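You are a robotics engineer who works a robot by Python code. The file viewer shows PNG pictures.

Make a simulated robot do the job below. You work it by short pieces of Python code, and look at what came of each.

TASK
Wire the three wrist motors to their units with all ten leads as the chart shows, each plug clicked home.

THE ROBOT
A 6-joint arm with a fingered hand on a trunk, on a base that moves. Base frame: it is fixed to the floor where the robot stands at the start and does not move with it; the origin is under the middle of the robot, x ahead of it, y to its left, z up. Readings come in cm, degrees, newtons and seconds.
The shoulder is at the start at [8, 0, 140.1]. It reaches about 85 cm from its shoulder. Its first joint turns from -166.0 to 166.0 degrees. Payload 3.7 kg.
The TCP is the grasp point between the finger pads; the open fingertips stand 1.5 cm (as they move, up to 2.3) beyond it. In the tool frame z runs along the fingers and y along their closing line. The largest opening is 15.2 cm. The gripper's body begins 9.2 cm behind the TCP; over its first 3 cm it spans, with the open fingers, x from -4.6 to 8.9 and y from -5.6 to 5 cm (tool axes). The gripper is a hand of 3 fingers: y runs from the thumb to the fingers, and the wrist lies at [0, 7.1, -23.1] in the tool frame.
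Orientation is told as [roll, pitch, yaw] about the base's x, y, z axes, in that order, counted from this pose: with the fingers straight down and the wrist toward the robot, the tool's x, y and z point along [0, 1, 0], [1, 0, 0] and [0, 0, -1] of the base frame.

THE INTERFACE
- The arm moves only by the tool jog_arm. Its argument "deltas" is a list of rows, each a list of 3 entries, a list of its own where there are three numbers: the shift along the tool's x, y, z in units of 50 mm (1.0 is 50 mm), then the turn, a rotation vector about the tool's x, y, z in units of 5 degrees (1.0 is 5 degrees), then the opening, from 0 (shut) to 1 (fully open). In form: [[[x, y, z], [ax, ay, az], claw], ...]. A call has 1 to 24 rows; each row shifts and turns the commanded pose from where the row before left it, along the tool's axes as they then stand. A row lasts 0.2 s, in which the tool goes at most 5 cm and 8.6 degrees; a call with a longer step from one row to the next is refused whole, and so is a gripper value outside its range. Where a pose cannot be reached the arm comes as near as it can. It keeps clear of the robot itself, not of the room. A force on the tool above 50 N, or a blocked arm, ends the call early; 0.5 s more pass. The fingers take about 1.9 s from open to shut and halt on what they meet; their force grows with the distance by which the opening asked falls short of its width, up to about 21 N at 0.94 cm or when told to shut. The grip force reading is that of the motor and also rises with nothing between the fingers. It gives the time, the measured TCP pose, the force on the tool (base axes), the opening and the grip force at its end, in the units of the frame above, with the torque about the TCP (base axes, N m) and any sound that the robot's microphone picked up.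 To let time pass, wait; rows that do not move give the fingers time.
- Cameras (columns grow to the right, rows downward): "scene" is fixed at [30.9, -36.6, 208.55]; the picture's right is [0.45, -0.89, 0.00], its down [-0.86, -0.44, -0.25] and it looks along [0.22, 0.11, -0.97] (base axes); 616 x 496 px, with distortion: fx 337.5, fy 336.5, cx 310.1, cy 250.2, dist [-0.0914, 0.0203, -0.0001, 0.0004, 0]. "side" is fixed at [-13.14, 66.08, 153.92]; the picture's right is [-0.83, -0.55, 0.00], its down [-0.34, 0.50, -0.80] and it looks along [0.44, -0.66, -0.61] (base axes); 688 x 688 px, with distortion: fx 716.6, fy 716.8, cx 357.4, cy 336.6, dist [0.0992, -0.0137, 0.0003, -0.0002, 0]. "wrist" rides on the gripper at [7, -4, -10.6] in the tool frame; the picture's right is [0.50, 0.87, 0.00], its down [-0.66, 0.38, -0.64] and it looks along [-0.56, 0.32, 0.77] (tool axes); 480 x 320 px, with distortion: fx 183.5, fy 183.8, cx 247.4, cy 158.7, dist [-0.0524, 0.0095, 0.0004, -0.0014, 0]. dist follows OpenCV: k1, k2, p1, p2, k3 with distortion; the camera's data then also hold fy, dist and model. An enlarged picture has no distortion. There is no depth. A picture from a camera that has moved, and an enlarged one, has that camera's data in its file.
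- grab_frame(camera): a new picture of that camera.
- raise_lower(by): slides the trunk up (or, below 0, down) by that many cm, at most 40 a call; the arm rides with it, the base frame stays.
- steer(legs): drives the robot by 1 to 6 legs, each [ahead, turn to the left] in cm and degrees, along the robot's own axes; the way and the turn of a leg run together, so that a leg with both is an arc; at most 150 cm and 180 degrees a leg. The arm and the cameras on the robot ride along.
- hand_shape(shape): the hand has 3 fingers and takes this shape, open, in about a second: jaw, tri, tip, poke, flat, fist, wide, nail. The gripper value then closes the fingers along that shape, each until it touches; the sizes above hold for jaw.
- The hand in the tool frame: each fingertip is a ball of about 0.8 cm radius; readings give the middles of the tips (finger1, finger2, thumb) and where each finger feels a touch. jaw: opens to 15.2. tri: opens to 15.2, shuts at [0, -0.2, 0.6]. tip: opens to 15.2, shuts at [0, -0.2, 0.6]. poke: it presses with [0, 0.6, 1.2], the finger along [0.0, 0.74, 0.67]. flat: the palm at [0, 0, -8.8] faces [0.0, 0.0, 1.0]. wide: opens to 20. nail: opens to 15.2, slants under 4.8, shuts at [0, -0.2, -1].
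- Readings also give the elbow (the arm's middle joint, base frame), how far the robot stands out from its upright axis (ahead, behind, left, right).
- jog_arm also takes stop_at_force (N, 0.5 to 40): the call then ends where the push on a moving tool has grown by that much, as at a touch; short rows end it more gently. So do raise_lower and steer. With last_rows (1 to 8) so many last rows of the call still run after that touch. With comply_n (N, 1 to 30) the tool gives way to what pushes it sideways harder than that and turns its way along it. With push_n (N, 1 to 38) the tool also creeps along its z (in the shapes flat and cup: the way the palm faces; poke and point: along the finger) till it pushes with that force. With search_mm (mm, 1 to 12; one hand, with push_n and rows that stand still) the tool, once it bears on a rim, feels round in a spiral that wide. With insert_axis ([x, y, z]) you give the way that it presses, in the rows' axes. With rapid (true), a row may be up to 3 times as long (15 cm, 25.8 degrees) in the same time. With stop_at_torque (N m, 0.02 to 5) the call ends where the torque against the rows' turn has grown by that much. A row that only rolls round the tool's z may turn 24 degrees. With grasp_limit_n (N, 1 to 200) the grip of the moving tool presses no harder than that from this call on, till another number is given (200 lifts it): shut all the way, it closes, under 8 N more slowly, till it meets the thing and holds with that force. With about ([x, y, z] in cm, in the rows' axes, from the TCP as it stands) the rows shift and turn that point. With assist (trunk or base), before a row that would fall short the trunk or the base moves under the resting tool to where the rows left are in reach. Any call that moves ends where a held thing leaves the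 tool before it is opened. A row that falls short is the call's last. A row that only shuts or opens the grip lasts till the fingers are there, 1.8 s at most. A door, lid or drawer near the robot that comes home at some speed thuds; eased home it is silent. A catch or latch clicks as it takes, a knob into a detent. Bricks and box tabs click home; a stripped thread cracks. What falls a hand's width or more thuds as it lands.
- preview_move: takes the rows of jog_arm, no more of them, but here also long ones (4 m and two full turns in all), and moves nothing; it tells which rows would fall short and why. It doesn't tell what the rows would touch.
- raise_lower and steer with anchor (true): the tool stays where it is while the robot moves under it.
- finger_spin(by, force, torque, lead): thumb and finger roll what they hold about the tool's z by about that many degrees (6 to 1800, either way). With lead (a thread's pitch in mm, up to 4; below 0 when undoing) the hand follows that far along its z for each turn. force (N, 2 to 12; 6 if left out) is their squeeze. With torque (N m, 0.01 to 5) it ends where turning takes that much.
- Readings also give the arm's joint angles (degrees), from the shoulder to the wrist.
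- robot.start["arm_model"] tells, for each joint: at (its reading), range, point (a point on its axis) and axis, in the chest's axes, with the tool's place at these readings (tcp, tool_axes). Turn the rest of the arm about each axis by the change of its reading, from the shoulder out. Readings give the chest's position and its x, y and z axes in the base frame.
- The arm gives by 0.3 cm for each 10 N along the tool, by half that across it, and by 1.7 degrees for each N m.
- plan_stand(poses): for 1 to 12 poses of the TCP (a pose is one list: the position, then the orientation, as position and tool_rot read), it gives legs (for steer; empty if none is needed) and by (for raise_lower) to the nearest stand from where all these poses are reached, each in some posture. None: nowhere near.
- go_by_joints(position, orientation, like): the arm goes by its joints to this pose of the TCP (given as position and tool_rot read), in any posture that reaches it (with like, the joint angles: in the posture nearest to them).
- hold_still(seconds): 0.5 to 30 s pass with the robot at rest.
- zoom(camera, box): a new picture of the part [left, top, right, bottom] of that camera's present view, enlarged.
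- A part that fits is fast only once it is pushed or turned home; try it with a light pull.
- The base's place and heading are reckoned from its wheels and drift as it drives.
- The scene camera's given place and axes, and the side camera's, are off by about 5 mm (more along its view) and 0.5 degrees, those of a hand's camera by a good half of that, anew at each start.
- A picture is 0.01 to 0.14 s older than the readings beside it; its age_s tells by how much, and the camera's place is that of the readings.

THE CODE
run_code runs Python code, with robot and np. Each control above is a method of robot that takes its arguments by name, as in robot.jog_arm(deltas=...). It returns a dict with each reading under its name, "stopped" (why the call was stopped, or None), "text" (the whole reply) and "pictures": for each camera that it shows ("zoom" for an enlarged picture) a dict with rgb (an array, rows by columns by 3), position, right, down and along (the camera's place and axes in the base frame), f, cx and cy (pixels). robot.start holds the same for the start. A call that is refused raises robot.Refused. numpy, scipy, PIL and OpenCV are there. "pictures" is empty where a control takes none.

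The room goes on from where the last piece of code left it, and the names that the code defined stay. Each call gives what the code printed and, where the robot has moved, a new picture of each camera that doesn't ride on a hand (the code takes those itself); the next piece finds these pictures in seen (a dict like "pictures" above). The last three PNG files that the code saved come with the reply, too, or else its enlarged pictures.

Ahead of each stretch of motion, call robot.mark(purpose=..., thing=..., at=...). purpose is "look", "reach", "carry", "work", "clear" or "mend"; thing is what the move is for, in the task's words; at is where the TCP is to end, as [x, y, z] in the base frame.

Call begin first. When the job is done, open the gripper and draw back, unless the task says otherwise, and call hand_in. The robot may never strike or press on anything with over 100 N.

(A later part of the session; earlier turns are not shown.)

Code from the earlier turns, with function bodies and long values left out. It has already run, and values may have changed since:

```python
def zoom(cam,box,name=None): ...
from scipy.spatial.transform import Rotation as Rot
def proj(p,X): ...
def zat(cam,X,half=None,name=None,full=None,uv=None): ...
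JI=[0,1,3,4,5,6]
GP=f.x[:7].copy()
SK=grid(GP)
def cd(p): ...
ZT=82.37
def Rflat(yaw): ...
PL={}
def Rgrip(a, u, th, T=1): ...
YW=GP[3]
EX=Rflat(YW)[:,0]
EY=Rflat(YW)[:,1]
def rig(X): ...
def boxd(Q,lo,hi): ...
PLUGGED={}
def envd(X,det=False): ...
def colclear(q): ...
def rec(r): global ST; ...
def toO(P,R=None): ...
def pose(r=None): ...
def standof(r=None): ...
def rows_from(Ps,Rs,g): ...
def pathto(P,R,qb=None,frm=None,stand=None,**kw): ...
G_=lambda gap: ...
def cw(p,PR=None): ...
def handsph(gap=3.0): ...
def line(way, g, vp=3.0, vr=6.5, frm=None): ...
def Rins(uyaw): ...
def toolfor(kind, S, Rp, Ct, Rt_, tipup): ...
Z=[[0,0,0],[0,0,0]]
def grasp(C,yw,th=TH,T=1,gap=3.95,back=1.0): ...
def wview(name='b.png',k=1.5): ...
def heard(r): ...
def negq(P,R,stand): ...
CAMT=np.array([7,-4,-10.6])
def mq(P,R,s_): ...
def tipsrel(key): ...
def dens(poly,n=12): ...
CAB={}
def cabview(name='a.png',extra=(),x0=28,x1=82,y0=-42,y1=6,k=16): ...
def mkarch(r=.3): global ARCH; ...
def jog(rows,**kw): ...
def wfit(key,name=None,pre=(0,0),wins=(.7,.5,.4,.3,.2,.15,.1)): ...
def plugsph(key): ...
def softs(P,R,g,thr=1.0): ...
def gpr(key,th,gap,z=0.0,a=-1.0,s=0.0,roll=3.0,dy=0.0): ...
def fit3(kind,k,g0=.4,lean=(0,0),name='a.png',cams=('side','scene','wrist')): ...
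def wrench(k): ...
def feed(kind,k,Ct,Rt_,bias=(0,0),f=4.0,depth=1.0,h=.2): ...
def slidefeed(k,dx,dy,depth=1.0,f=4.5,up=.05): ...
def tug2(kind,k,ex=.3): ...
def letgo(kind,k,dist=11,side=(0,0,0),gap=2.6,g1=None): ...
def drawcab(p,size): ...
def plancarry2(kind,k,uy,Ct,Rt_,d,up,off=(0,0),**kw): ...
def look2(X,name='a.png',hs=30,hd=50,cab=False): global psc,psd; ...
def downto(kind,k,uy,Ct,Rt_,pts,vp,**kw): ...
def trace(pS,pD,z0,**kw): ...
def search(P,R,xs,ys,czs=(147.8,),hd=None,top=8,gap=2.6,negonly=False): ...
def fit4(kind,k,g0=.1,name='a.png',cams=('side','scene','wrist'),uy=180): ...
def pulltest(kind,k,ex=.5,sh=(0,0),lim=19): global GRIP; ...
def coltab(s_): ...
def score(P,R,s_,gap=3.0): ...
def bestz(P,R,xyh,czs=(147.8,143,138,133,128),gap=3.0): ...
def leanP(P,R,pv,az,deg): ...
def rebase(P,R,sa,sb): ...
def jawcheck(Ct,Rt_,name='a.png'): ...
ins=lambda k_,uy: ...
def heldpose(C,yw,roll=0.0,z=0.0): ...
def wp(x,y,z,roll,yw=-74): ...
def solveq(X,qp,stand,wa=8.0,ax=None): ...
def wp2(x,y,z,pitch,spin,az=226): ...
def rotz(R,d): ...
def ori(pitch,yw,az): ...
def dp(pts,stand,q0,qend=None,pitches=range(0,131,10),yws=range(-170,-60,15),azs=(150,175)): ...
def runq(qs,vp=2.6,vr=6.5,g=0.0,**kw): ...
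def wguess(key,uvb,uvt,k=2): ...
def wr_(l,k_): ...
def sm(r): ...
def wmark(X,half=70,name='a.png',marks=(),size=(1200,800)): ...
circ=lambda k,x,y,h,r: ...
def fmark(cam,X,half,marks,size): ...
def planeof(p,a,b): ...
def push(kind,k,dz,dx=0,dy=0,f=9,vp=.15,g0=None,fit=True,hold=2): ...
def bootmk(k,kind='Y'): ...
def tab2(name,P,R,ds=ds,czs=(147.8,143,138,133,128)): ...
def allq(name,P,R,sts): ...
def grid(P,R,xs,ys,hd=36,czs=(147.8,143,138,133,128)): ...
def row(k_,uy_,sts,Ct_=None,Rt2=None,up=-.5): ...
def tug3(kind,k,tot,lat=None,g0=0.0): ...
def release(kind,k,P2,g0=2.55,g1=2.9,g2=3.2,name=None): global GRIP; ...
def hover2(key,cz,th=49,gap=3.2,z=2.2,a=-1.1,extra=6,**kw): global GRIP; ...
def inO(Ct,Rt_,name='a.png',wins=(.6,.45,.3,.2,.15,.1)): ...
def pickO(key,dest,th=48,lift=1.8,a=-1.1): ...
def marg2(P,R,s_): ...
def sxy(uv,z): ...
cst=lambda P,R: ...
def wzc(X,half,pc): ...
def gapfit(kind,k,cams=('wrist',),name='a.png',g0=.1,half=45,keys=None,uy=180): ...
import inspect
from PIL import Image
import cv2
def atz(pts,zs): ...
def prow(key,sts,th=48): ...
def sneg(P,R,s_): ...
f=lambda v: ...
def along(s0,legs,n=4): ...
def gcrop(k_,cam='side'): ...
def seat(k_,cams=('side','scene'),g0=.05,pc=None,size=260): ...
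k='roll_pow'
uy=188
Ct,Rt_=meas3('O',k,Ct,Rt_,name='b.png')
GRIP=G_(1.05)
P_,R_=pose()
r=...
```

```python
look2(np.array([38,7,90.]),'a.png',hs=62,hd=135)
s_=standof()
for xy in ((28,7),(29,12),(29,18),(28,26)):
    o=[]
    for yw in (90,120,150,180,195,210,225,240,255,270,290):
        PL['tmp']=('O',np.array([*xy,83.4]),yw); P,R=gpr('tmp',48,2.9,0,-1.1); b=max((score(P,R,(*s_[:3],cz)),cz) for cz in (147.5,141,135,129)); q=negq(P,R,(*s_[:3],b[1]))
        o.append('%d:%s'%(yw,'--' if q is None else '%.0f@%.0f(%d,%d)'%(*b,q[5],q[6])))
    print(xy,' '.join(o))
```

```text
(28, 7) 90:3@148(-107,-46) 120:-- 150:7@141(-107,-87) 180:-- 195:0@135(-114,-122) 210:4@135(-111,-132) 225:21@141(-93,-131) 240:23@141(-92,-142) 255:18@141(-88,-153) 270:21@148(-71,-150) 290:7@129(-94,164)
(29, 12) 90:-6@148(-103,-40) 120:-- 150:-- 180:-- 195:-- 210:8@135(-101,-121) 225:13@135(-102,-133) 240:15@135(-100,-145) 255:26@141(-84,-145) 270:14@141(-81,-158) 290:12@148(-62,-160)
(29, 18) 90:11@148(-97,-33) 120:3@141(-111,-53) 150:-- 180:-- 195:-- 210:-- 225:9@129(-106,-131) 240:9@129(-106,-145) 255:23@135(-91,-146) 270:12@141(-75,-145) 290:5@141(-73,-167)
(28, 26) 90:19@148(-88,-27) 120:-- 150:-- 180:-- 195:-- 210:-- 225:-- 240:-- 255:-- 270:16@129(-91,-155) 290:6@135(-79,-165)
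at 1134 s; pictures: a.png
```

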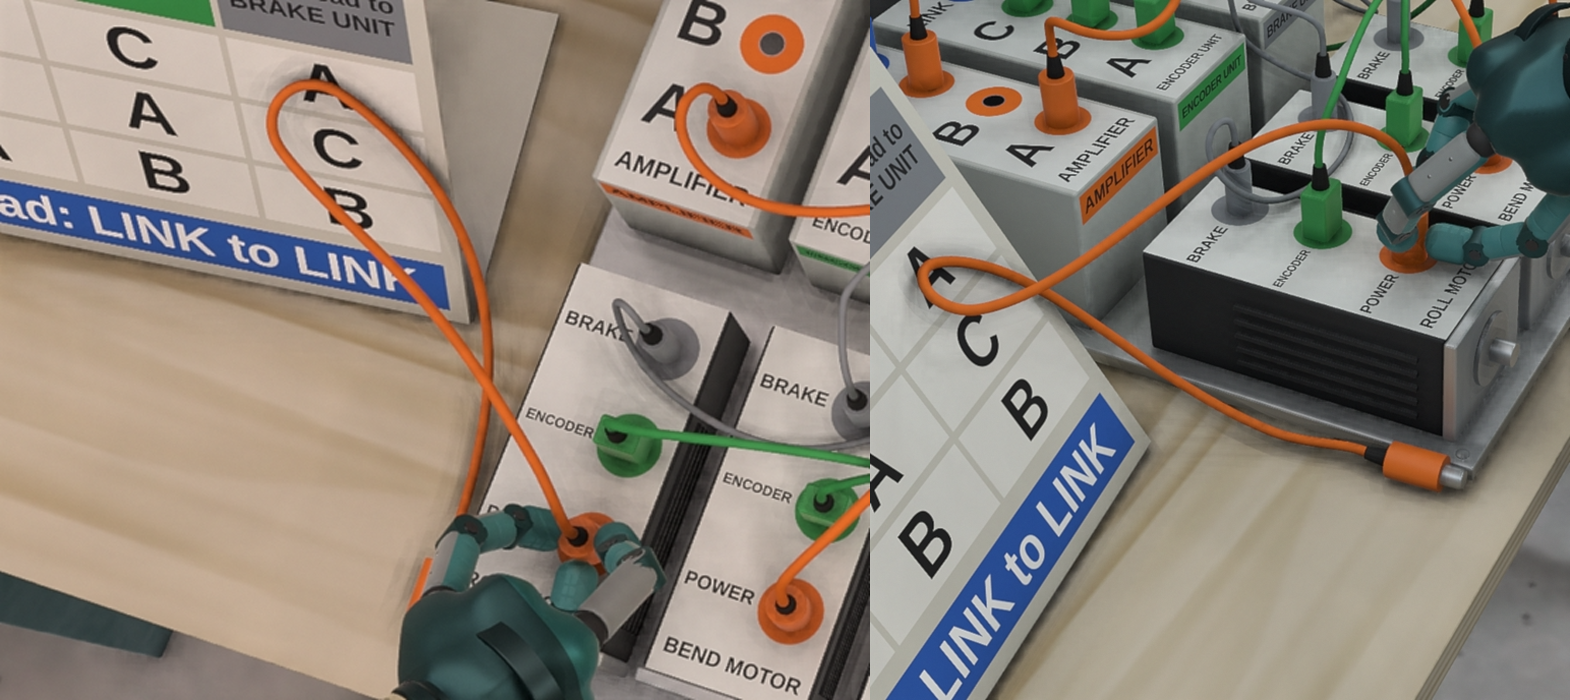

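```python
S1=trace([(578,535),(562,512),(540,462),(505,405),(470,355),(420,292),(370,240),(320,197),(285,160),(273,122),(285,95),(315,86)],[(1412,185),(1400,150),(1370,130),(1320,124),(1270,135),(1200,178),(1130,230),(1060,277),(1010,302),(965,308),(935,298),(924,275),(935,262)],[95,98.5,101,102,101,100,98.5,97.5,97])
S2=trace([(345,96),(385,128),(425,168),(460,218),(480,280),(487,340),(483,400),(475,460),(466,515)],[(960,260),(1000,270),(1050,295),(1110,335),(1170,378),(1230,415),(1280,438),(1330,445),(1366,452)],[97,95,92,88,85,83.5,83])
CAB['O3']=np.vstack([S1,S2,PL['O3b'][1]-Rflat(PL['O3b'][2])[:,0]*np.array([[5],[3.1]])]); print(CAB['O3'].round(1).tolist()); print(np.linalg.norm(np.diff(CAB['O3'],axis=0),axis=1).sum())
look2(np.array([38,7,90.]),'a.png',hs=62,hd=135,cab=True)
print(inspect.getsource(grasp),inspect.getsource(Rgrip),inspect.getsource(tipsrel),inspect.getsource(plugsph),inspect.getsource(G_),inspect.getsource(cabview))
```

```text
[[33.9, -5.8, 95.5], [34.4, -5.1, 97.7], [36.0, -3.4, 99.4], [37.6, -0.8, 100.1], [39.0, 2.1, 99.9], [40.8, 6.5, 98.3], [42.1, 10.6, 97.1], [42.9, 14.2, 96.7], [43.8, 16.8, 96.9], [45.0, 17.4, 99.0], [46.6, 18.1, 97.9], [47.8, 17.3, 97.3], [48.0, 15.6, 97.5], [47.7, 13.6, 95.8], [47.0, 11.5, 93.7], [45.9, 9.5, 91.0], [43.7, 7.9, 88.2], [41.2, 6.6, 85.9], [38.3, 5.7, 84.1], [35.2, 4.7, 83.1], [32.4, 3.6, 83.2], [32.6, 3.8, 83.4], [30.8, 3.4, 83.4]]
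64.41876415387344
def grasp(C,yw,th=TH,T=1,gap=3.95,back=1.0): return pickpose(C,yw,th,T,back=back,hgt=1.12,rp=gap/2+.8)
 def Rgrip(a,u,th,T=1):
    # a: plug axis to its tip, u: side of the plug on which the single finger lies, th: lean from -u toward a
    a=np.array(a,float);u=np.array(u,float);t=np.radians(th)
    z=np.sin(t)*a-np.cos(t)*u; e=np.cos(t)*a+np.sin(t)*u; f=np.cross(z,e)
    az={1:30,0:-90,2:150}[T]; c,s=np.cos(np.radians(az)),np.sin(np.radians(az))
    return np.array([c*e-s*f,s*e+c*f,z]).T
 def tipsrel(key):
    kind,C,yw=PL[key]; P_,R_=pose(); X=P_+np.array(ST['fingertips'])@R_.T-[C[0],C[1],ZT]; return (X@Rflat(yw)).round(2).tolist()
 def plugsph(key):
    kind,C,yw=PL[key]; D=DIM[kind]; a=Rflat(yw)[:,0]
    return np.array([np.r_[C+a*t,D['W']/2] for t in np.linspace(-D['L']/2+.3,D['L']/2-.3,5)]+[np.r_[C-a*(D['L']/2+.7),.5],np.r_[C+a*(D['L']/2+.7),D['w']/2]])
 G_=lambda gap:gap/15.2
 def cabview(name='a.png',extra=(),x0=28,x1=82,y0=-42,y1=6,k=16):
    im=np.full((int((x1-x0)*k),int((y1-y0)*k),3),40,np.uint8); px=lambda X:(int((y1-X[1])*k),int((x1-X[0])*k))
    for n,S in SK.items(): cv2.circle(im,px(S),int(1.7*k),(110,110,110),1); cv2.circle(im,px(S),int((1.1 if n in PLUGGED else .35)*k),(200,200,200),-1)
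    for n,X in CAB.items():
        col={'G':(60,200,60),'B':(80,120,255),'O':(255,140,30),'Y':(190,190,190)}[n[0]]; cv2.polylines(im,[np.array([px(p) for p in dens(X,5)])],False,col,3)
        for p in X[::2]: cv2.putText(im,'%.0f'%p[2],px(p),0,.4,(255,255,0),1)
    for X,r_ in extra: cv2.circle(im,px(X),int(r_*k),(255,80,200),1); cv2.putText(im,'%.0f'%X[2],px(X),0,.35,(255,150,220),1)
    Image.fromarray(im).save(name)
at 1134 s; pictures: a.png
```

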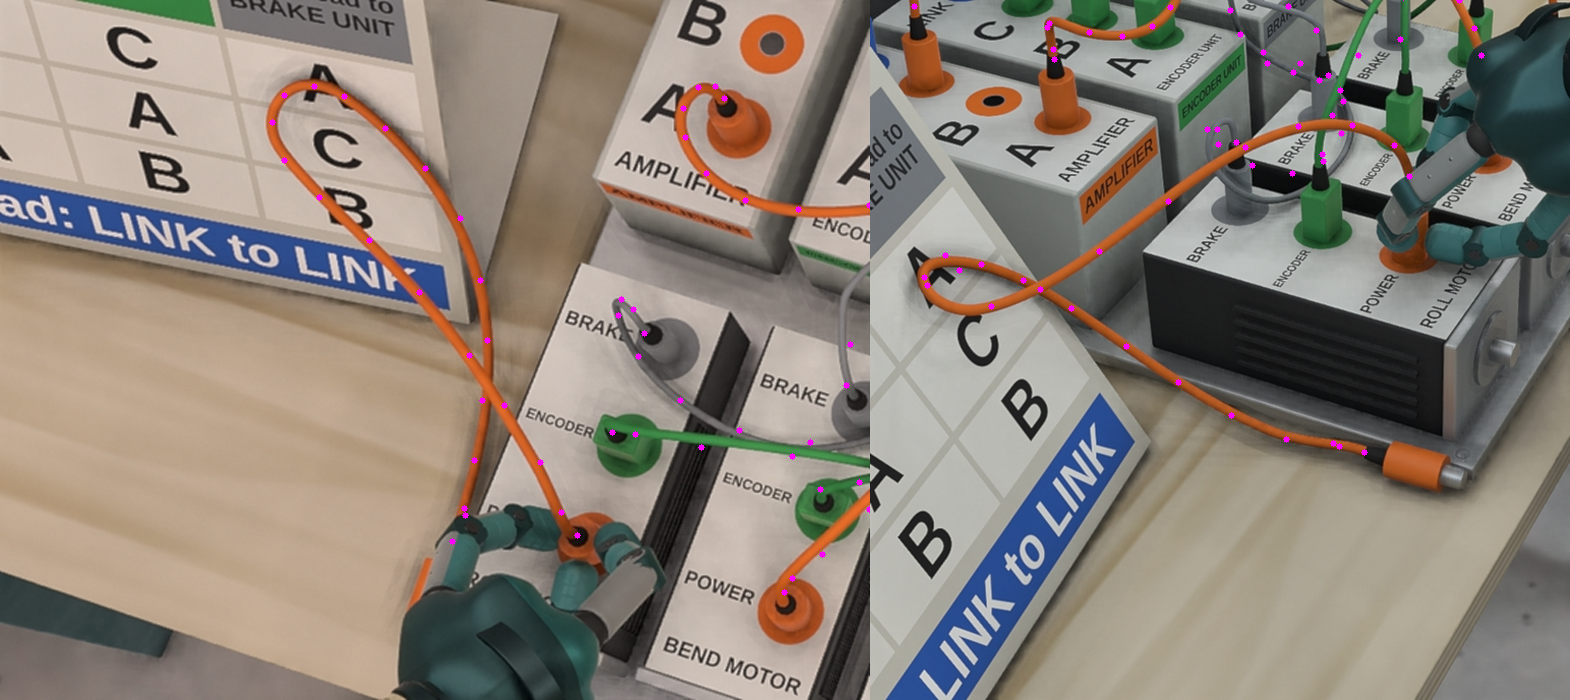

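```python
GPw=np.array([GP[0],GP[1],0]); RW=Rflat(YW)
fromrig=lambda q:GPw+RW@np.array(q,float)
def hookpose(tp,yw,th,roll,gap):
    a=Rflat(YW+yw)[:,0]; R=Rot.from_rotvec(a*np.radians(roll)).as_matrix()@Rgrip(a,[0,0,1.],th,1); r_=gap/2+.8
    return fromrig(tp)-R@np.array([0,-r_,.6]),R
def hs2(gap):
    H=handsph(gap).copy(); r_=gap/2+.8; ex=[]
    for i,az in zip((0,6,12),(30,150,270)):
        c,s=np.cos(np.radians(az)),np.sin(np.radians(az)); ex.append([r_*c,r_*s,.6,.8]); m=(H[i]+H[i+1])/2; m[3]=.95; ex.append(m); H[i,3]=.92; H[i,:3]=[(r_+.4)*c,(r_+.4)*s,.4]
    return np.vstack([H,ex])
def hookclr(P,R,gap,key='O3b',det=False):
    H=hs2(gap); X=P+H[:,:3]@R.T; Qr=rig(X); rad=H[:,3]
    S=plugsph(key); L=dens(CAB['O3'],4)
    d={'wall':boxd(Qr,[-11.3,8,80],[8.7,16.95,90.4])-rad,'plate':boxd(Qr,[-12.85,-14,80],[38,18.75,ZT+.8])-rad,'table':X[:,2]-ZT-rad,'chart':envd(X,True)['chart']-rad,
       'plug':(np.linalg.norm(X[:,None]-S[None,:,:3],axis=2)-S[None,:,3]).min(1)-rad,'lead':np.linalg.norm(X[:,None]-L[None],axis=2).min(1)-.28-rad,
       'pow':boxd(X,SK['roll_pow'],SK['roll_pow']+[0,0,3.8])-1.05-rad,'enc':boxd(X,SK['roll_enc'],SK['roll_enc']+[0,0,3.8])-1.2-rad}
    return {n:(round(float(v.min()),2),int(v.argmin())) for n,v in d.items()} if det else d
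from scipy.optimize import minimize
out=[]
for xt in (-8.0,-7.0,-6.0,-5.0):
  for gap in (2.9,3.6,4.4):
    def obj(z):
        P,R=hookpose([xt,z[0],ZT+1.72],z[1],z[2],z[3],gap); d=hookclr(P,R,gap)
        v=np.r_[d['wall'],d['plug'],d['lead'],d['pow']-.5,d['chart']-1,d['enc']-.5,3*d['plate']+.35,3*d['table']]
        return .08*np.log(np.exp(-v/.08).sum())+.002*max(0,38-z[2])**2
    b=min((minimize(obj,[18.4,y0,45,r0],method='Nelder-Mead',options=dict(maxfev=500,xatol=.02,fatol=.003,initial_simplex=np.array([18.4,y0,45,r0])+np.vstack([np.zeros(4),np.diag([.2,8,5,5])]))) for y0,r0 in ((220,5),(225,-5))),key=lambda r:r.fun)
    z=b.x; P,R=hookpose([xt,z[0],ZT+1.72],z[1],z[2],z[3],gap)
    print(xt,gap,z.round(1),hookclr(P,R,gap,det=True),mq(P,R,standof()))
```

```text
-8.0 2.9 [ 18.4 216.1  50.4  -6.4] {'wall': (0.16, 13), 'plate': (-0.07, 12), 'table': (0.73, 12), 'chart': (5.71, 18), 'plug': (0.08, 27), 'lead': (0.78, 12), 'pow': (5.26, 20), 'enc': (2.42, 20)}  19/  7/13
-8.0 3.6 [ 18.3 219.   50.   -1.3] {'wall': (0.24, 13), 'plate': (-0.03, 12), 'table': (0.77, 12), 'chart': (6.62, 18), 'plug': (0.16, 27), 'lead': (0.82, 13), 'pow': (5.66, 20), 'enc': (3.77, 20)}  18/  9/15
-8.0 4.4 [ 18.2 222.3  44.8   6. ] {'wall': (0.31, 12), 'plate': (0.04, 12), 'table': (0.22, 6), 'chart': (8.47, 15), 'plug': (0.23, 27), 'lead': (0.93, 12), 'pow': (5.69, 20), 'enc': (5.39, 20)}  18/ 12/17
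-7.0 2.9 [ 18.8 214.4  39.6  -1.5] {'wall': (0.39, 13), 'plate': (0.02, 12), 'table': (0.82, 12), 'chart': (7.05, 18), 'plug': (0.34, 27), 'lead': (0.4, 27), 'pow': (4.24, 20), 'enc': (2.5, 20)}  19/ 11/13
-7.0 3.6 [ 18.7 216.4  38.6   6.9] {'wall': (0.48, 13), 'plate': (0.07, 12), 'table': (0.25, 6), 'chart': (8.11, 15), 'plug': (0.44, 27), 'lead': (0.51, 27), 'pow': (5.06, 20), 'enc': (4.67, 20)}  19/ 12/16
-7.0 4.4 [ 18.6 219.9  40.1   6.2] {'wall': (0.58, 13), 'plate': (0.06, 12), 'table': (0.22, 6), 'chart': (7.99, 15), 'plug': (0.53, 27), 'lead': (0.61, 27), 'pow': (5.44, 20), 'enc': (5.02, 20)}  19/ 13/16
-6.0 2.9 [ 18.9 211.   37.9   8.2] {'wall': (0.47, 13), 'plate': (0.08, 12), 'table': (0.23, 6), 'chart': (6.68, 18), 'plug': (0.5, 25), 'lead': (0.43, 12), 'pow': (5.28, 20), 'enc': (4.29, 20)}  19/ 10/15
-6.0 3.6 [ 18.8 215.6  37.6   7. ] {'wall': (0.55, 13), 'plate': (0.08, 12), 'table': (0.25, 6), 'chart': (7.4, 18), 'plug': (0.58, 25), 'lead': (0.5, 12), 'pow': (5.36, 20), 'enc': (4.43, 20)}  20/ 12/15
-6.0 4.4 [ 18.7 218.3  38.    6.2] {'wall': (0.61, 13), 'plate': (0.07, 12), 'table': (0.24, 6), 'chart': (7.4, 15), 'plug': (0.93, 25), 'lead': (0.56, 12), 'pow': (5.49, 20), 'enc': (4.64, 20)}  20/ 12/16
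-5.0 2.9 [ 18.8 215.9  37.7   8. ] {'wall': (0.56, 13), 'plate': (0.08, 12), 'table': (0.25, 6), 'chart': (6.32, 18), 'plug': (0.59, 25), 'lead': (0.51, 27), 'pow': (6.0, 20), 'enc': (4.29, 20)}  22/ 10/15
-5.0 3.6 [ 18.7 217.8  37.7   7. ] {'wall': (0.6, 13), 'plate': (0.08, 12), 'table': (0.25, 6), 'chart': (6.67, 15), 'plug': (0.65, 25), 'lead': (0.54, 27), 'pow': (6.0, 20), 'enc': (4.38, 20)}  22/ 11/15
-5.0 4.4 [ 18.7 218.6  38.4   6.2] {'wall': (0.63, 13), 'plate': (0.07, 12), 'table': (0.24, 6), 'chart': (6.64, 15), 'plug': (0.95, 25), 'lead': (0.57, 27), 'pow': (6.07, 20), 'enc': (4.53, 20)}  21/ 11/15
at 1134 s; pictures: none, as the robot has not moved
```

```python
s_=standof()
for yw in (185,195,205,215,230,245):
    o=[]
    for y in (23,24,25,26,27,28):
        PL['tmp']=('O',fromrig([-9.7,y,83.4]),YW+yw); P,R=gpr('tmp',48,2.9,-.1,-1.1,0,2.5); d=hookclr(P,R,2.9,'tmp',det=True); o.append('%5.1f/%4.1f/%3.0f'%(d['wall'][0],d['plate'][0],d['chart'][0]))
    print(yw,' '.join(o))
for yw in (185,195,205,215,230):
    PL['tmp']=('O',fromrig([-9.7,26,83.4]),YW+yw); P,R=gpr('tmp',48,2.9,0,-1.1); print('yaw',yw); grid(P,R,(10,5,0,-5),(-20,-15,-10,-5,0,5),hd=88,czs=(147.5,141,138,135,132,129))
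```

```text
185   0.9/ 0.1/  4   1.9/ 0.9/  4   2.9/ 1.9/  3   3.9/ 2.8/  3   4.6/ 3.8/  3   5.2/ 4.8/  3
195   2.0/ 0.6/  4   3.0/ 1.5/  4   4.0/ 2.5/  4   4.8/ 3.5/  4   5.4/ 4.5/  4   6.2/ 5.4/  4
205   2.9/ 1.3/  5   3.9/ 2.3/  5   4.9/ 3.2/  5   5.7/ 4.2/  5   6.5/ 5.2/  4   7.3/ 6.2/  4
215   3.8/ 2.1/  6   4.8/ 3.0/  5   5.8/ 4.0/  5   6.8/ 5.0/  5   7.7/ 6.0/  5   8.6/ 7.0/  5
230   4.2/ 2.9/  6   5.2/ 3.9/  6   6.2/ 4.9/  6   7.2/ 5.9/  6   8.2/ 6.9/  6   9.2/ 7.9/  6
245   4.0/ 3.4/  7   5.0/ 4.2/  6   6.0/ 5.1/  6   7.0/ 6.0/  6   8.0/ 6.9/  6   9.0/ 7.8/  6
yaw 185
         -20     -15     -10      -5       0       5
  10   1@141   8@148  11@148  11@148  11@148  11@148
   5   2@138   6@141   3@141  11@148  11@148  11@148
   0    --     9@138  11@141  11@141  11@141  11@141
  -5    --     7@132   9@135  11@138  11@138  11@138
yaw 195
         -20     -15     -10      -5       0       5
  10   4@141   8@148  15@148  15@148  15@148  15@148
   5   5@138   8@141   6@141  15@148  15@148  15@148
   0   6@135  10@138  15@141  13@141  15@141  15@141
  -5    --     7@132  10@135  15@138  15@138  15@138
yaw 205
         -20     -15     -10      -5       0       5
  10   6@141  11@148  17@148  17@148  20@148  22@148
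   5   7@138  10@141  10@148  22@148  22@148  22@148
   0  11@135  12@138  16@141  15@141  18@148  22@148
  -5   9@129   8@132  16@138  17@138  22@141  22@141
yaw 215
         -20     -15     -10      -5       0       5
  10   8@141  17@148  19@148  19@148  22@148  28@148
   5  10@141  12@141  20@148  26@148  27@148  27@148
   0  11@135  14@141  18@141  18@141  28@148  27@148
  -5   8@129  16@135  20@138  26@141  23@141  17@141
yaw 230
         -20     -15     -10      -5       0       5
  10  11@141  24@148  22@148  23@148  27@148  23@148
   5  19@141  15@141  29@148  29@148  26@148  19@148
   0  20@138  23@141  21@141  30@148  24@148  18@148
  -5  16@132  23@138  26@141  19@141  23@148  19@148
at 1134 s; pictures: none, as the robot has not moved
```

```python
HK=dict(tp=[-7.3,18.62,ZT+1.75],yw=217,th=41,roll=6.3,gap=4.0)
Ph,Rh=hookpose(**HK)
for h in (0,.5,1,2,3,5): print(h,hookclr(Ph+[0,0,h],Rh,4.0,det=True))
print(mq(Ph,Rh,standof()),negq(Ph,Rh,standof()).round(),softs(Ph,Rh,4.0,6)[0],Ph+Rh@CAMT,Ph+Rh@[0,4,-19.5])
H=handsph(4.0); X=Ph+H[:,:3]@Rh.T; print(np.linalg.norm(X[:,None]-dens(CAB['O3'][:14],4)[None],axis=2).min(1).round(1)[18:]-H[18:,3])
mkarch(); P_,R_=pose(); PLUGGED['roll_pow']='O'
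P2=P_-R_[:,2]*6.5+[0,0,.7]
print([softs(P_+(P2-P_)*t,R_,3.0,1.0) for t in (0,.2,.4,.7,1)],mq(P2,R_,standof()),negq(P2,R_,standof()).round())
Pv_=Ph+[0,0,3.2]
Ps,Rs,Q=pathto(Pv_,Rh,qb=negq(Pv_,Rh,standof()),frm=(P2,R_,negq(P2,R_,standof())),gap=4.0,extra=4,hm=2.6)
print(np.c_[Ps,Ps+Rs@CAMT,Q[:,JI]].round().astype(int)); print([softs(P,R,4.0,2.0) for P,R in list(zip(Ps,Rs))[::2]]); print([round(colclear(q),1) for q in Q])
```

```text
0 {'wall': (0.47, 13), 'plate': (0.09, 12), 'table': (0.28, 6), 'chart': (8.12, 18), 'plug': (0.33, 27), 'lead': (0.59, 12), 'pow': (5.27, 20), 'enc': (4.86, 20)}
0.5 {'wall': (0.47, 13), 'plate': (0.59, 12), 'table': (0.78, 6), 'chart': (8.36, 18), 'plug': (0.55, 27), 'lead': (0.85, 12), 'pow': (5.47, 20), 'enc': (5.07, 20)}
1 {'wall': (0.47, 13), 'plate': (1.09, 12), 'table': (1.28, 6), 'chart': (8.61, 18), 'plug': (0.84, 27), 'lead': (1.2, 12), 'pow': (5.7, 20), 'enc': (5.3, 20)}
2 {'wall': (0.47, 13), 'plate': (2.09, 12), 'table': (2.28, 6), 'chart': (9.1, 18), 'plug': (1.5, 25), 'lead': (0.95, 20), 'pow': (6.09, 13), 'enc': (5.83, 20)}
3 {'wall': (0.47, 13), 'plate': (3.09, 12), 'table': (3.28, 6), 'chart': (9.57, 15), 'plug': (2.23, 25), 'lead': (0.81, 20), 'pow': (5.75, 13), 'enc': (6.44, 20)}
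5 {'wall': (0.47, 13), 'plate': (5.09, 12), 'table': (5.28, 6), 'chart': (10.51, 15), 'plug': (3.93, 25), 'lead': (1.48, 20), 'pow': (5.42, 13), 'enc': (6.54, 15)}
 18/ 12/16 [  49.   19.    0.   66.  -42.  -97. -139.] {'G2': (5.6, 20), 'O3': (0.5, 12)} [35.27  1.97 96.58] [ 32.66  14.92 100.77]
[4.6 4.3 2.3 3.  6.5]
[({}, {'motors': (-0.5, 0), 'roll_pow': (0.2, 6)}), ({'O3': (0.9, 12)}, {'motors': (0.7, 0), 'roll_pow': (0.3, 6)}), ({}, {'motors': (1.8, 0), 'roll_pow': (1.0, 6)}), ({}, {}), ({}, {})]   7/ 25/20 [  78.  -33.    0.  140.  -38.  -51. -105.]
rows 14 len 21 arm clr 13.4 hand clr 0.3 margin 6.9 zmax 99 q [  78.  -33.    0.  140.  -38.  -51. -105.] [  49.   18.    0.   75.  -43. -103. -144.]
[[  29   -7   99   21  -16  105   78  -33  140  -38  -51 -105]
 [  28   -7   98   21  -16  105   76  -32  140  -38  -55 -107]
 [  27   -6   97   21  -15  105   71  -30  140  -39  -64 -109]
 [  26   -5   96   21  -14  105   65  -27  140  -40  -73 -113]
 [  25   -3   96   21  -12  105   59  -24  140  -40  -81 -117]
 [  25   -1   96   22   -9  106   53  -19  138  -41  -89 -121]
 [  25    1   96   24   -6  106   49  -13  134  -42  -95 -126]
 [  26    3   95   26   -4  106   47   -7  128  -43  -99 -130]
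 [  26    4   94   27   -2  106   45   -2  121  -43 -101 -133]
 [  27    5   93   29    0  105   45    2  113  -43 -103 -136]
 [  27    5   92   30    1  104   45    6  105  -43 -104 -138]
 [  28    5   91   32    1  103   46    9   96  -43 -104 -140]
 [  28    4   90   33    2  102   47   13   87  -43 -104 -142]
 [  28    3   89   35    2  100   48   16   78  -43 -103 -143]
 [  28    3   88   35    2  100   49   18   75  -43 -103 -144]]
[({}, {}), ({}, {}), ({}, {}), ({}, {}), ({}, {}), ({}, {}), ({}, {'motors': (1.2, 13)}), ({'O3': (0.8, 20)}, {'motors': (0.3, 13)})]
[np.float64(3.9), np.float64(3.2), np.float64(2.0), np.float64(1.1), np.float64(1.0), np.float64(1.9), np.float64(3.7), np.float64(5.9), np.float64(7.9), np.float64(9.8), np.float64(11.4), np.float64(12.8), np.float64(14.0), np.float64(15.1), np.float64(15.5)]
at 1134 s; pictures: none, as the robot has not moved
```

```python
from scipy.interpolate import CubicSpline
def spl(way,fr,R0_,R1_,vp=2.0,vr=6.5):
    way=np.array(way,float); rv=Rot.from_matrix(R0_.T@R1_).as_rotvec(); t=np.r_[0,np.cumsum(np.linalg.norm(np.diff(way,axis=0),axis=1))]
    from scipy.interpolate import PchipInterpolator
    cp=CubicSpline(t,way,bc_type='natural'); cf=PchipInterpolator(t,fr); tt=np.linspace(0,t[-1],400); P=cp(tt); F=cf(tt)
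    c=np.r_[0,np.cumsum(np.maximum(np.linalg.norm(np.diff(P,axis=0),axis=1)/vp,np.abs(np.diff(F))*np.degrees(np.linalg.norm(rv))/vr))]
    n=int(np.ceil(c[-1]))+2; u=np.linspace(0,1,n+1); u=u-.5*np.sin(2*np.pi*u)/(2*np.pi)*.5; ts=np.interp(u*c[-1],c,tt)
    return cp(ts),np.array([R0_@Rot.from_rotvec(rv*f_).as_matrix() for f_ in cf(ts)])
P_,R_=pose(); P2=P_+[-2.6,-.5,2.3]
Ps,Rs=spl([P2,(27.6,-3,96.5),(27,1.5,96),(27.2,4.6,92.8),Pv_+[-.1,.7,1.6],Pv_],[0,.2,.55,.9,1,1],R_,Rh)
s_=standof(); Q=np.array([negq(P,R,s_) for P,R in zip(Ps,Rs)])
for P,R,q in zip(Ps,Rs,Q):
    d=hookclr(P,R,4.0,det=True); print(P.round(1),q[JI].round(),'col %.1f'%colclear(q),{n:v for n,v in d.items() if v[0]<2.2})
print([softs(P_+(P2-P_)*t,R_,3.0,1.0) for t in (0,.3,.6,1)])
```

```text
[29.9 -6.2 95.2] [ 77. -31. 131. -43. -47. -98.] col 3.4 {'wall': (1.67, 0), 'lead': (1.91, 27), 'pow': (1.68, 27)}
[29.1 -5.3 95.7] [  71.  -30.  134.  -44.  -55. -100.] col 2.0 {'lead': (1.9, 12), 'pow': (1.68, 27)}
[28.4 -4.5 96.1] [  66.  -28.  136.  -44.  -63. -103.] col 1.2 {'lead': (2.07, 12), 'pow': (1.99, 27)}
[27.9 -3.6 96.4] [  61.  -25.  137.  -44.  -72. -108.] col 1.0 {}
[27.5 -2.6 96.6] [  58.  -22.  137.  -44.  -80. -113.] col 1.5 {}
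[27.2 -1.6 96.6] [  55.  -17.  136.  -45.  -87. -119.] col 2.7 {}
[27.1 -0.6 96.6] [  53.  -12.  134.  -45.  -94. -125.] col 4.3 {}
[27.1  0.4 96.4] [  51.   -7.  130.  -45.  -99. -130.] col 6.1 {}
[27.   1.5 96. ] [  49.   -2.  125.  -46. -104. -135.] col 7.9 {}
[26.9  2.5 95.5] [  48.    2.  119.  -46. -107. -138.] col 9.6 {}
[26.9  3.3 94.9] [  47.    6.  112.  -46. -109. -141.] col 11.2 {}
[26.9  4.  94.2] [  47.    9.  104.  -46. -110. -143.] col 12.6 {}
[27.1  4.5 93.3] [  46.   12.   97.  -45. -111. -145.] col 13.9 {}
[27.5  4.6 92.1] [  46.   15.   88.  -44. -110. -145.] col 15.0 {}
[28.1  4.3 90.8] [  47.   18.   80.  -44. -107. -146.] col 15.8 {'wall': (1.57, 13)}
[28.4  3.8 89.6] [  48.   18.   77.  -43. -105. -145.] col 15.8 {'wall': (0.99, 13), 'lead': (1.43, 20)}
[28.4  3.2 88.4] [  49.   18.   75.  -43. -103. -144.] col 15.5 {'wall': (0.47, 13), 'lead': (0.82, 20)}
[({}, {'motors': (-0.5, 0), 'roll_pow': (0.2, 6)}), ({}, {'motors': (0.2, 0), 'roll_pow': (0.3, 12)}), ({}, {'motors': (0.9, 0), 'roll_pow': (0.6, 12)}), ({}, {'motors': (1.8, 0), 'roll_pow': (1.5, 12)})]
at 1134 s; pictures: none, as the robot has not moved
```

```python
P2=P_+[-2.0,-.3,2.4]
Ps,Rs=spl([P2,(29.3,-3.2,96.8),(28.6,1.0,96.3),(27.5,4.5,92.8),Pv_+[-.3,.7,1.6],Pv_],[0,.2,.55,.9,1,1],R_,Rh)
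Q=np.array([negq(P,R,s_) for P,R in zip(Ps,Rs)]); gs=np.interp(np.arange(len(Ps)),[0,5,9],[3.2,3.6,4.0])
for P,R,q,g in zip(Ps,Rs,Q,gs):
    d=hookclr(P,R,g,det=True); print(P.round(1),q[JI].round(),'col %.1f'%colclear(q),{n:v for n,v in d.items() if v[0]<2.2})
F=np.array(ST.get('mean force') or ST['force']); Pa=P_+[0,0,min(0,F[2])/30]; P1=Pa+[0,0,.9]-R_[:,2]*.5
rows=line([(Pa,R_)],0.0,vp=1)+[Z+[G_(2.55)]]+line([(P1,R_),(P2,R_)],[G_(2.9),G_(3.2)],vp=[.7,1.2],frm=(Pa,R_)); n0=len(rows)
rows+=rows_from(Ps,Rs,[G_(g) for g in gs[1:]]); print(len(rows),n0)
print(robot.preview_move(deltas=[[a,b,GRIP if c==0.0 else c] for a,b,c in rows[:24]])['text'][:300])
```

```text
[30.5 -6.  95.3] [ 76. -30. 131. -43. -48. -98.] col 3.3 {'wall': (2.0, 0), 'lead': (1.31, 27), 'pow': (1.14, 27)}
[30.1 -5.2 95.9] [  72.  -28.  133.  -42.  -56. -102.] col 2.5 {'lead': (1.08, 12), 'pow': (1.06, 27)}
[29.8 -4.5 96.3] [  68.  -25.  135.  -42.  -64. -107.] col 2.2 {'lead': (0.98, 12), 'pow': (1.24, 27)}
[29.4 -3.7 96.7] [  64.  -22.  136.  -42.  -71. -112.] col 2.3 {'lead': (1.18, 12), 'pow': (1.54, 12)}
[29.2 -2.8 96.9] [  61.  -19.  136.  -42.  -79. -117.] col 2.9 {'lead': (1.31, 28), 'pow': (1.82, 12)}
[29.  -1.9 96.9] [  59.  -14.  135.  -42.  -86. -122.] col 3.9 {'lead': (1.26, 13), 'pow': (2.11, 12)}
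[28.9 -1.  96.9] [  56.   -9.  132.  -43.  -92. -128.] col 5.3 {'lead': (1.36, 13)}
[28.8 -0.1 96.7] [  54.   -5.  128.  -44.  -98. -133.] col 6.8 {'lead': (1.83, 13)}
[28.6  1.  96.3] [  52.   -0.  123.  -45. -102. -137.] col 8.5 {}
[28.3  2.1 95.8] [  50.    3.  117.  -45. -106. -140.] col 10.0 {}
[28.   3.  95.1] [  49.    7.  111.  -46. -108. -142.] col 11.5 {}
[27.7  3.8 94.3] [  48.   10.  104.  -46. -110. -144.] col 12.8 {}
[27.5  4.3 93.4] [  47.   13.   97.  -45. -110. -145.] col 14.0 {}
[27.6  4.5 92.2] [  47.   15.   89.  -44. -109. -145.] col 14.9 {'wall': (2.14, 12)}
[27.9  4.2 90.8] [  47.   17.   81.  -44. -107. -146.] col 15.7 {'wall': (1.54, 13)}
[28.2  3.8 89.6] [  48.   18.   77.  -43. -105. -145.] col 15.7 {'wall': (1.02, 13), 'lead': (1.55, 20)}
[28.4  3.2 88.4] [  49.   18.   75.  -43. -103. -144.] col 15.5 {'wall': (0.47, 13), 'lead': (0.82, 20)}
22 6
every row is in reach
fingertips at the last pose, as now bent (base frame): [[26.5, 2.4, 88.6], [26.6, 4.5, 87.2], [28.8, 2.3, 87.4]]
at 1134 s; pictures: scene, side
```

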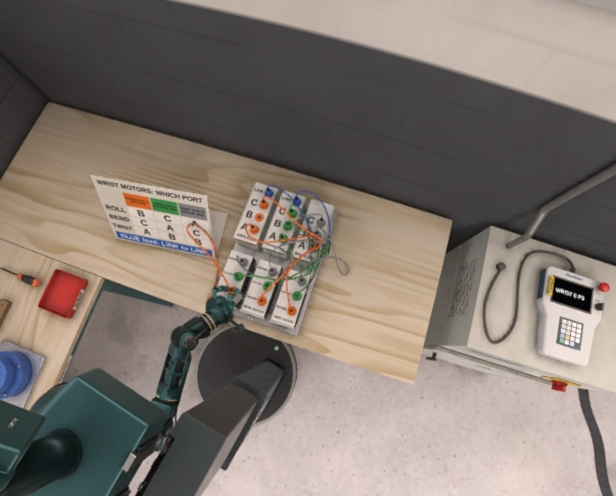

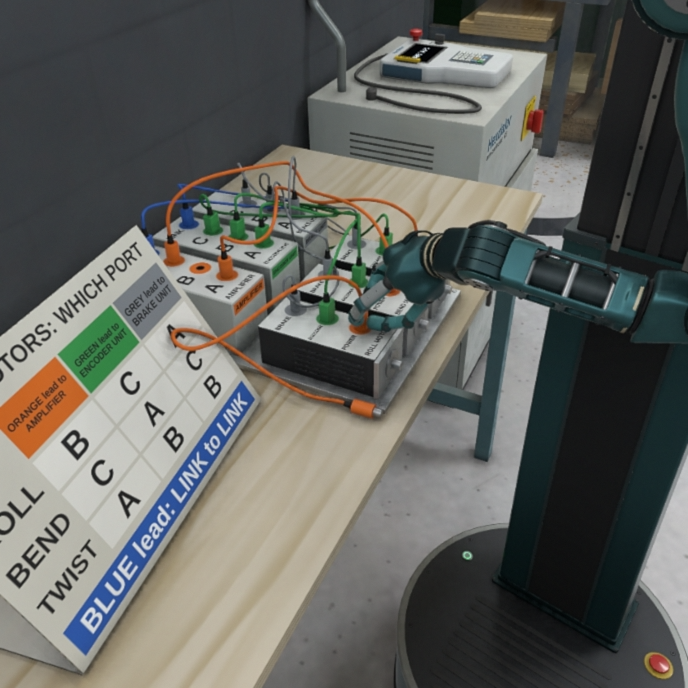

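```python
robot.mark(purpose='clear',thing='orange lead',at=toO(P2).tolist())
r=jog(rows[:n0]); print(r['force'],heard(r),r.get('touch')); GRIP=G_(3.2)
robot.mark(purpose='reach',thing='orange lead',at=toO(Ph).tolist())
r=jog(rows[n0:-1]); GRIP=G_(4.0); print(r['force'],heard(r),r.get('touch'),pose()[0]-Ps[-2])
C0=PL['O3b'][1].copy(); print(wfit('O3b','a.png',wins=(.9,.6,.45,.3,.2,.15,.1))@RW); wview('b.png',2); look2(np.array([32,4,90.]),'c.png',hs=50,hd=110)
```

```text
[0.2, 0.6, 0.7] [] None
[-0.8, -0.2, 0.3] [] None [-0.15 -0.08  0.21]
O3b moved [-0.02 -0.15  0.  ] yaw -168.7 -> -168.0 (0.016, 73, 78, [78], [])
[-0.04 -0.15  0.  ]
at 1139 s; pictures: scene, side, a.png, b.png, c.png
```

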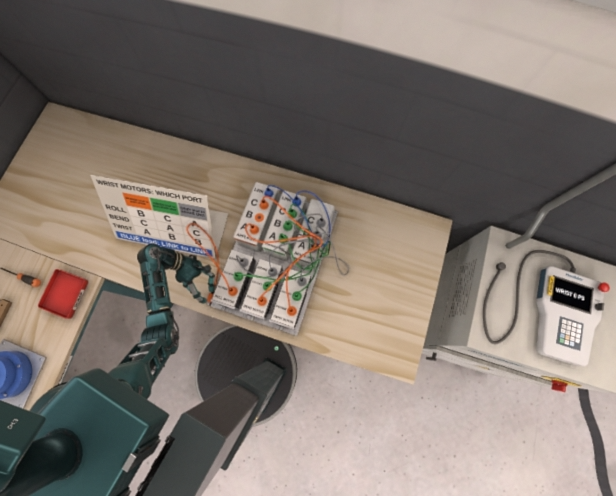

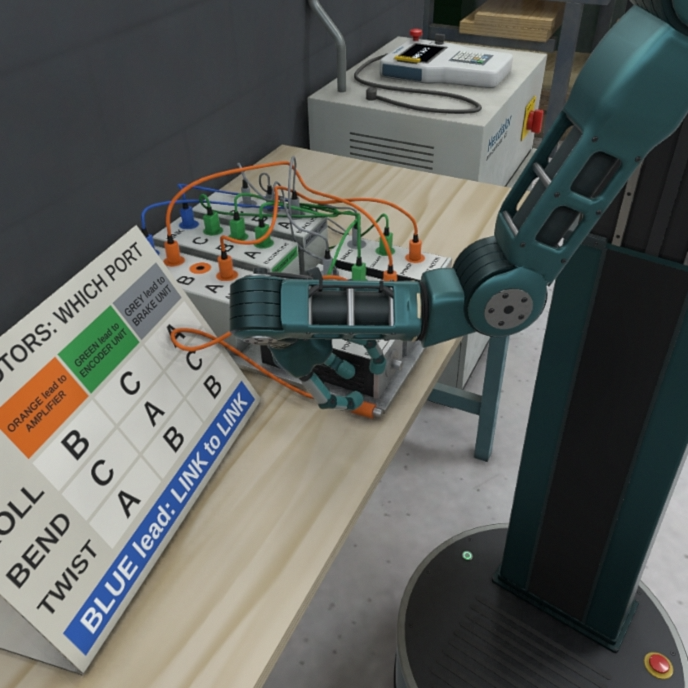

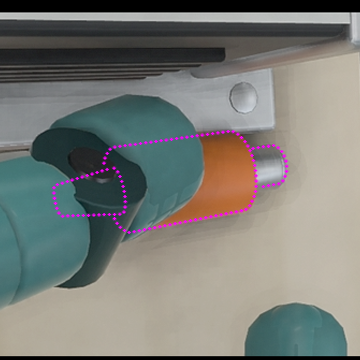

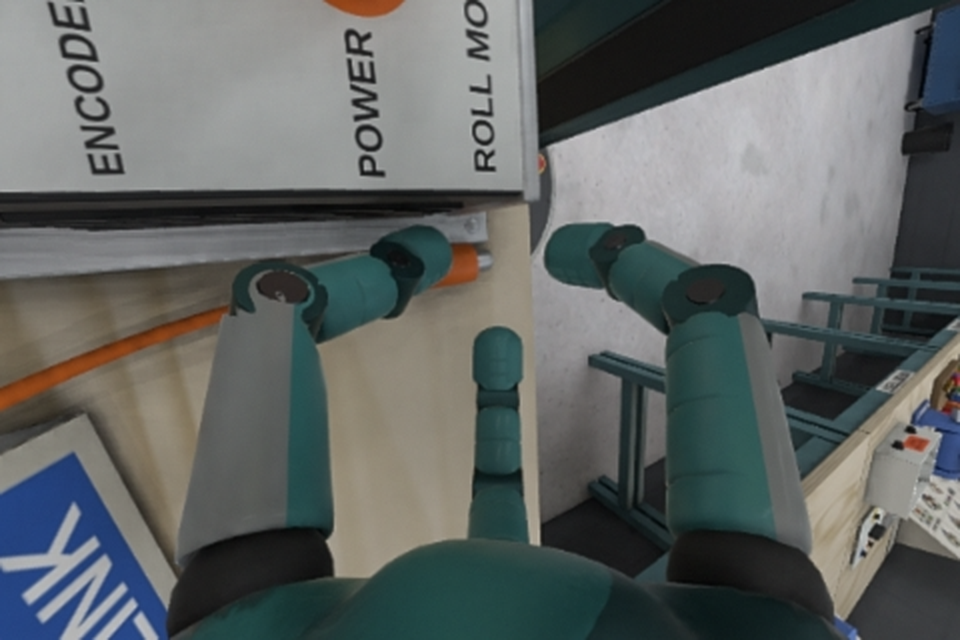

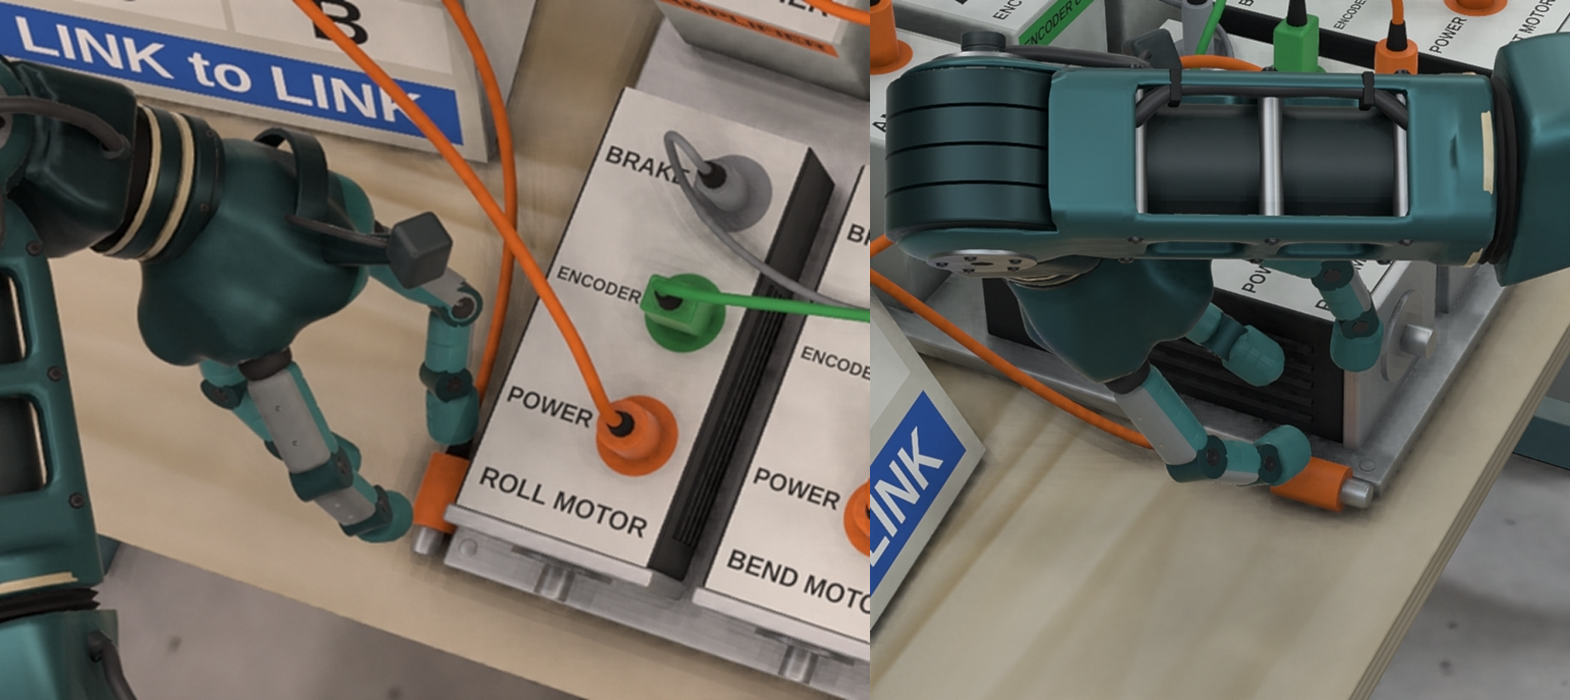

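```python
pw_=cw(zoom('wrist',[130,70,280,170])); im=pw_['rgb']; print(im.shape)
big=cv2.resize(im,(1440,960),interpolation=cv2.INTER_CUBIC); kx=1440/im.shape[1]
def dl(A,B,col):
    U=proj(pw_,np.array([fromrig(np.array(A)+(np.array(B)-np.array(A))*t) for t in np.linspace(0,1,30)]))
    for u in U: cv2.circle(big,tuple(np.round(((u+.5)*kx-.5)*8).astype(int)),16,col,-1,cv2.LINE_AA,3)
dl([-11.3,16.95,90.4],[0,16.95,90.4],(255,0,255)); dl([-11.3,16.95,ZT+.8],[0,16.95,ZT+.8],(0,255,255)); dl([-12.85,18.75,ZT+.8],[0,18.75,ZT+.8],(255,255,0)); dl([-12.85,18.75,ZT+.8],[-12.85,14,ZT+.8],(255,255,0))
Image.fromarray(big).save('a.png')
P_,R_=pose(); print(rig(P_+np.array(ST['fingertips'])@R_.T).round(2))
```

```text
(320, 480, 3)
[[-11.7   19.39  91.18]
 [-10.51  22.98  88.18]
 [ -7.61  19.05  88.78]]
at 1139 s; pictures: a.png
```

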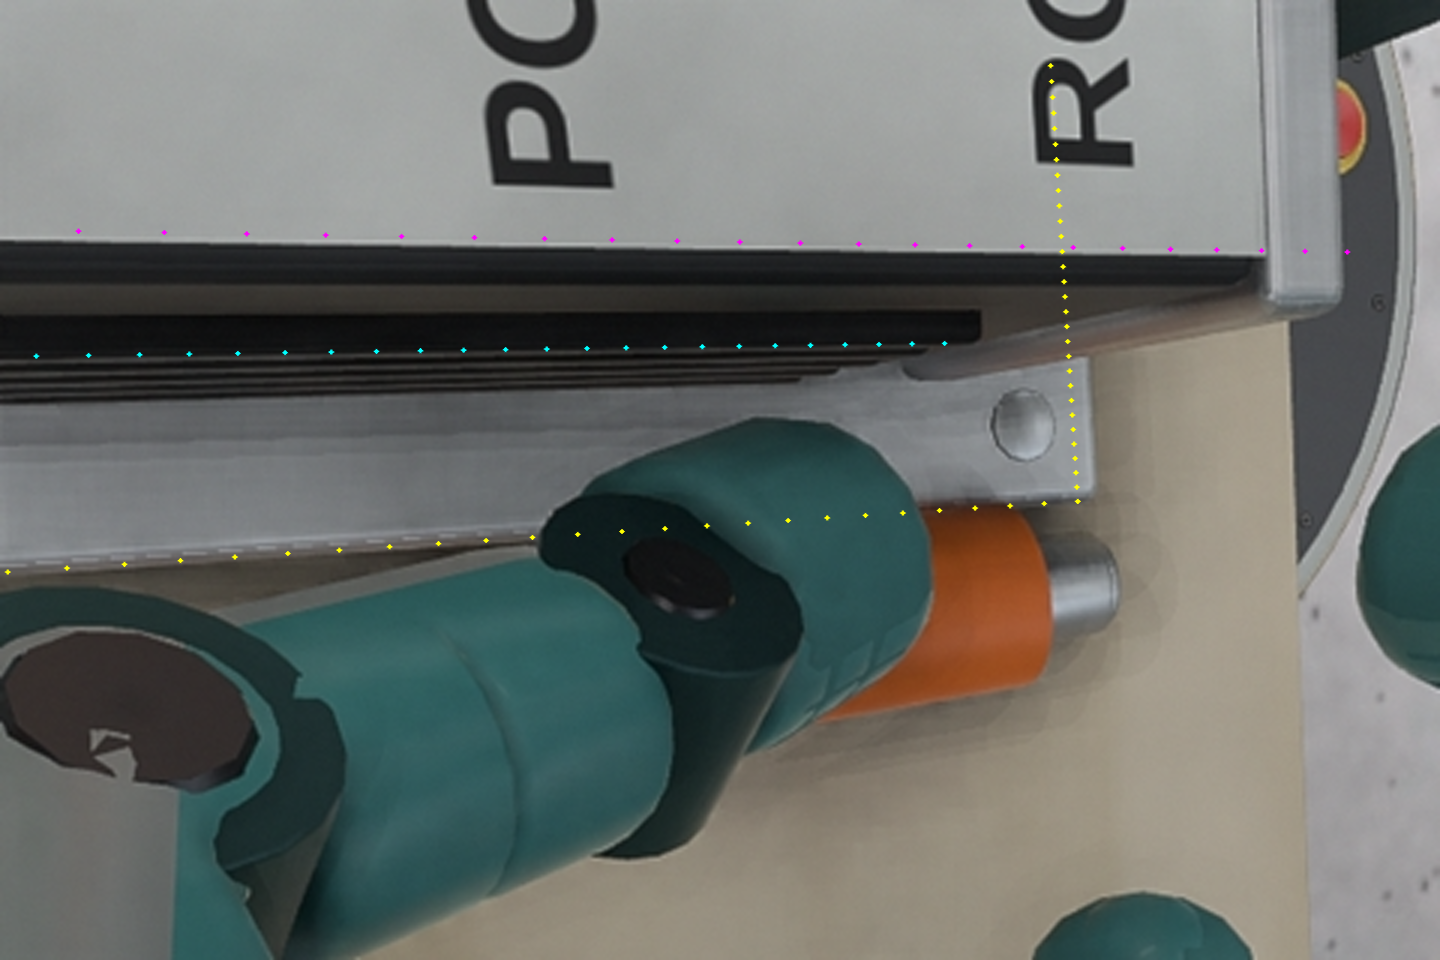

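```python
HK=dict(tp=[-7.15,18.6,ZT+1.8],yw=219,th=41,roll=6.3,gap=4.0)
Ph,Rh=hookpose(**HK); print(hookclr(Ph,Rh,4.0,det=True))
r=jog(line([(Ph+EY*.08+[0,0,2.0],Rh),(Ph,Rh)],G_(4.0),vp=[.9,.45]),stop_at_force=2.5); print(r['force'],r.get('touch'),heard(r))
def rtips(): P_,R_=pose(); return (rig(P_+np.array(ST['fingertips'])@R_.T)-[0,0,ZT]).round(2).tolist()
print(rtips()); wfit('O3b','a.png',wins=(.4,.3,.2,.15,.1)); print(rig(PL['O3b'][1]))
p=cd(zat('side',np.array([29,3,84.]),half=50)); Image.fromarray(np.hstack([cv2.resize(p['rgb'],(640,640),interpolation=cv2.INTER_CUBIC),cv2.resize(zoom('wrist',[130,70,280,170])['rgb'],(960,640),interpolation=cv2.INTER_CUBIC)])).save('b.png')
```

```text
{'wall': (0.54, 13), 'plate': (0.14, 12), 'table': (0.33, 6), 'chart': (8.05, 15), 'plug': (0.4, 27), 'lead': (0.63, 27), 'pow': (5.48, 20), 'enc': (4.96, 20)}
STOPPED: stopped in row 8: the force on the tool changed by as much as was aske
[0.2, 0.1, 0.0] [None, None, [-0.45, -2.96, 1.55]] []
[[-11.08, 18.86, 4.61], [-10.01, 22.5, 1.62], [-6.96, 18.68, 2.24]]
O3b moved [-0.03  0.01  0.  ] yaw -168.0 -> -168.9 (0.026, 122, 137, [137], [])
[[-10.19  19.82  83.4 ]]
at 1142 s; pictures: scene, side, a.png, b.png
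```

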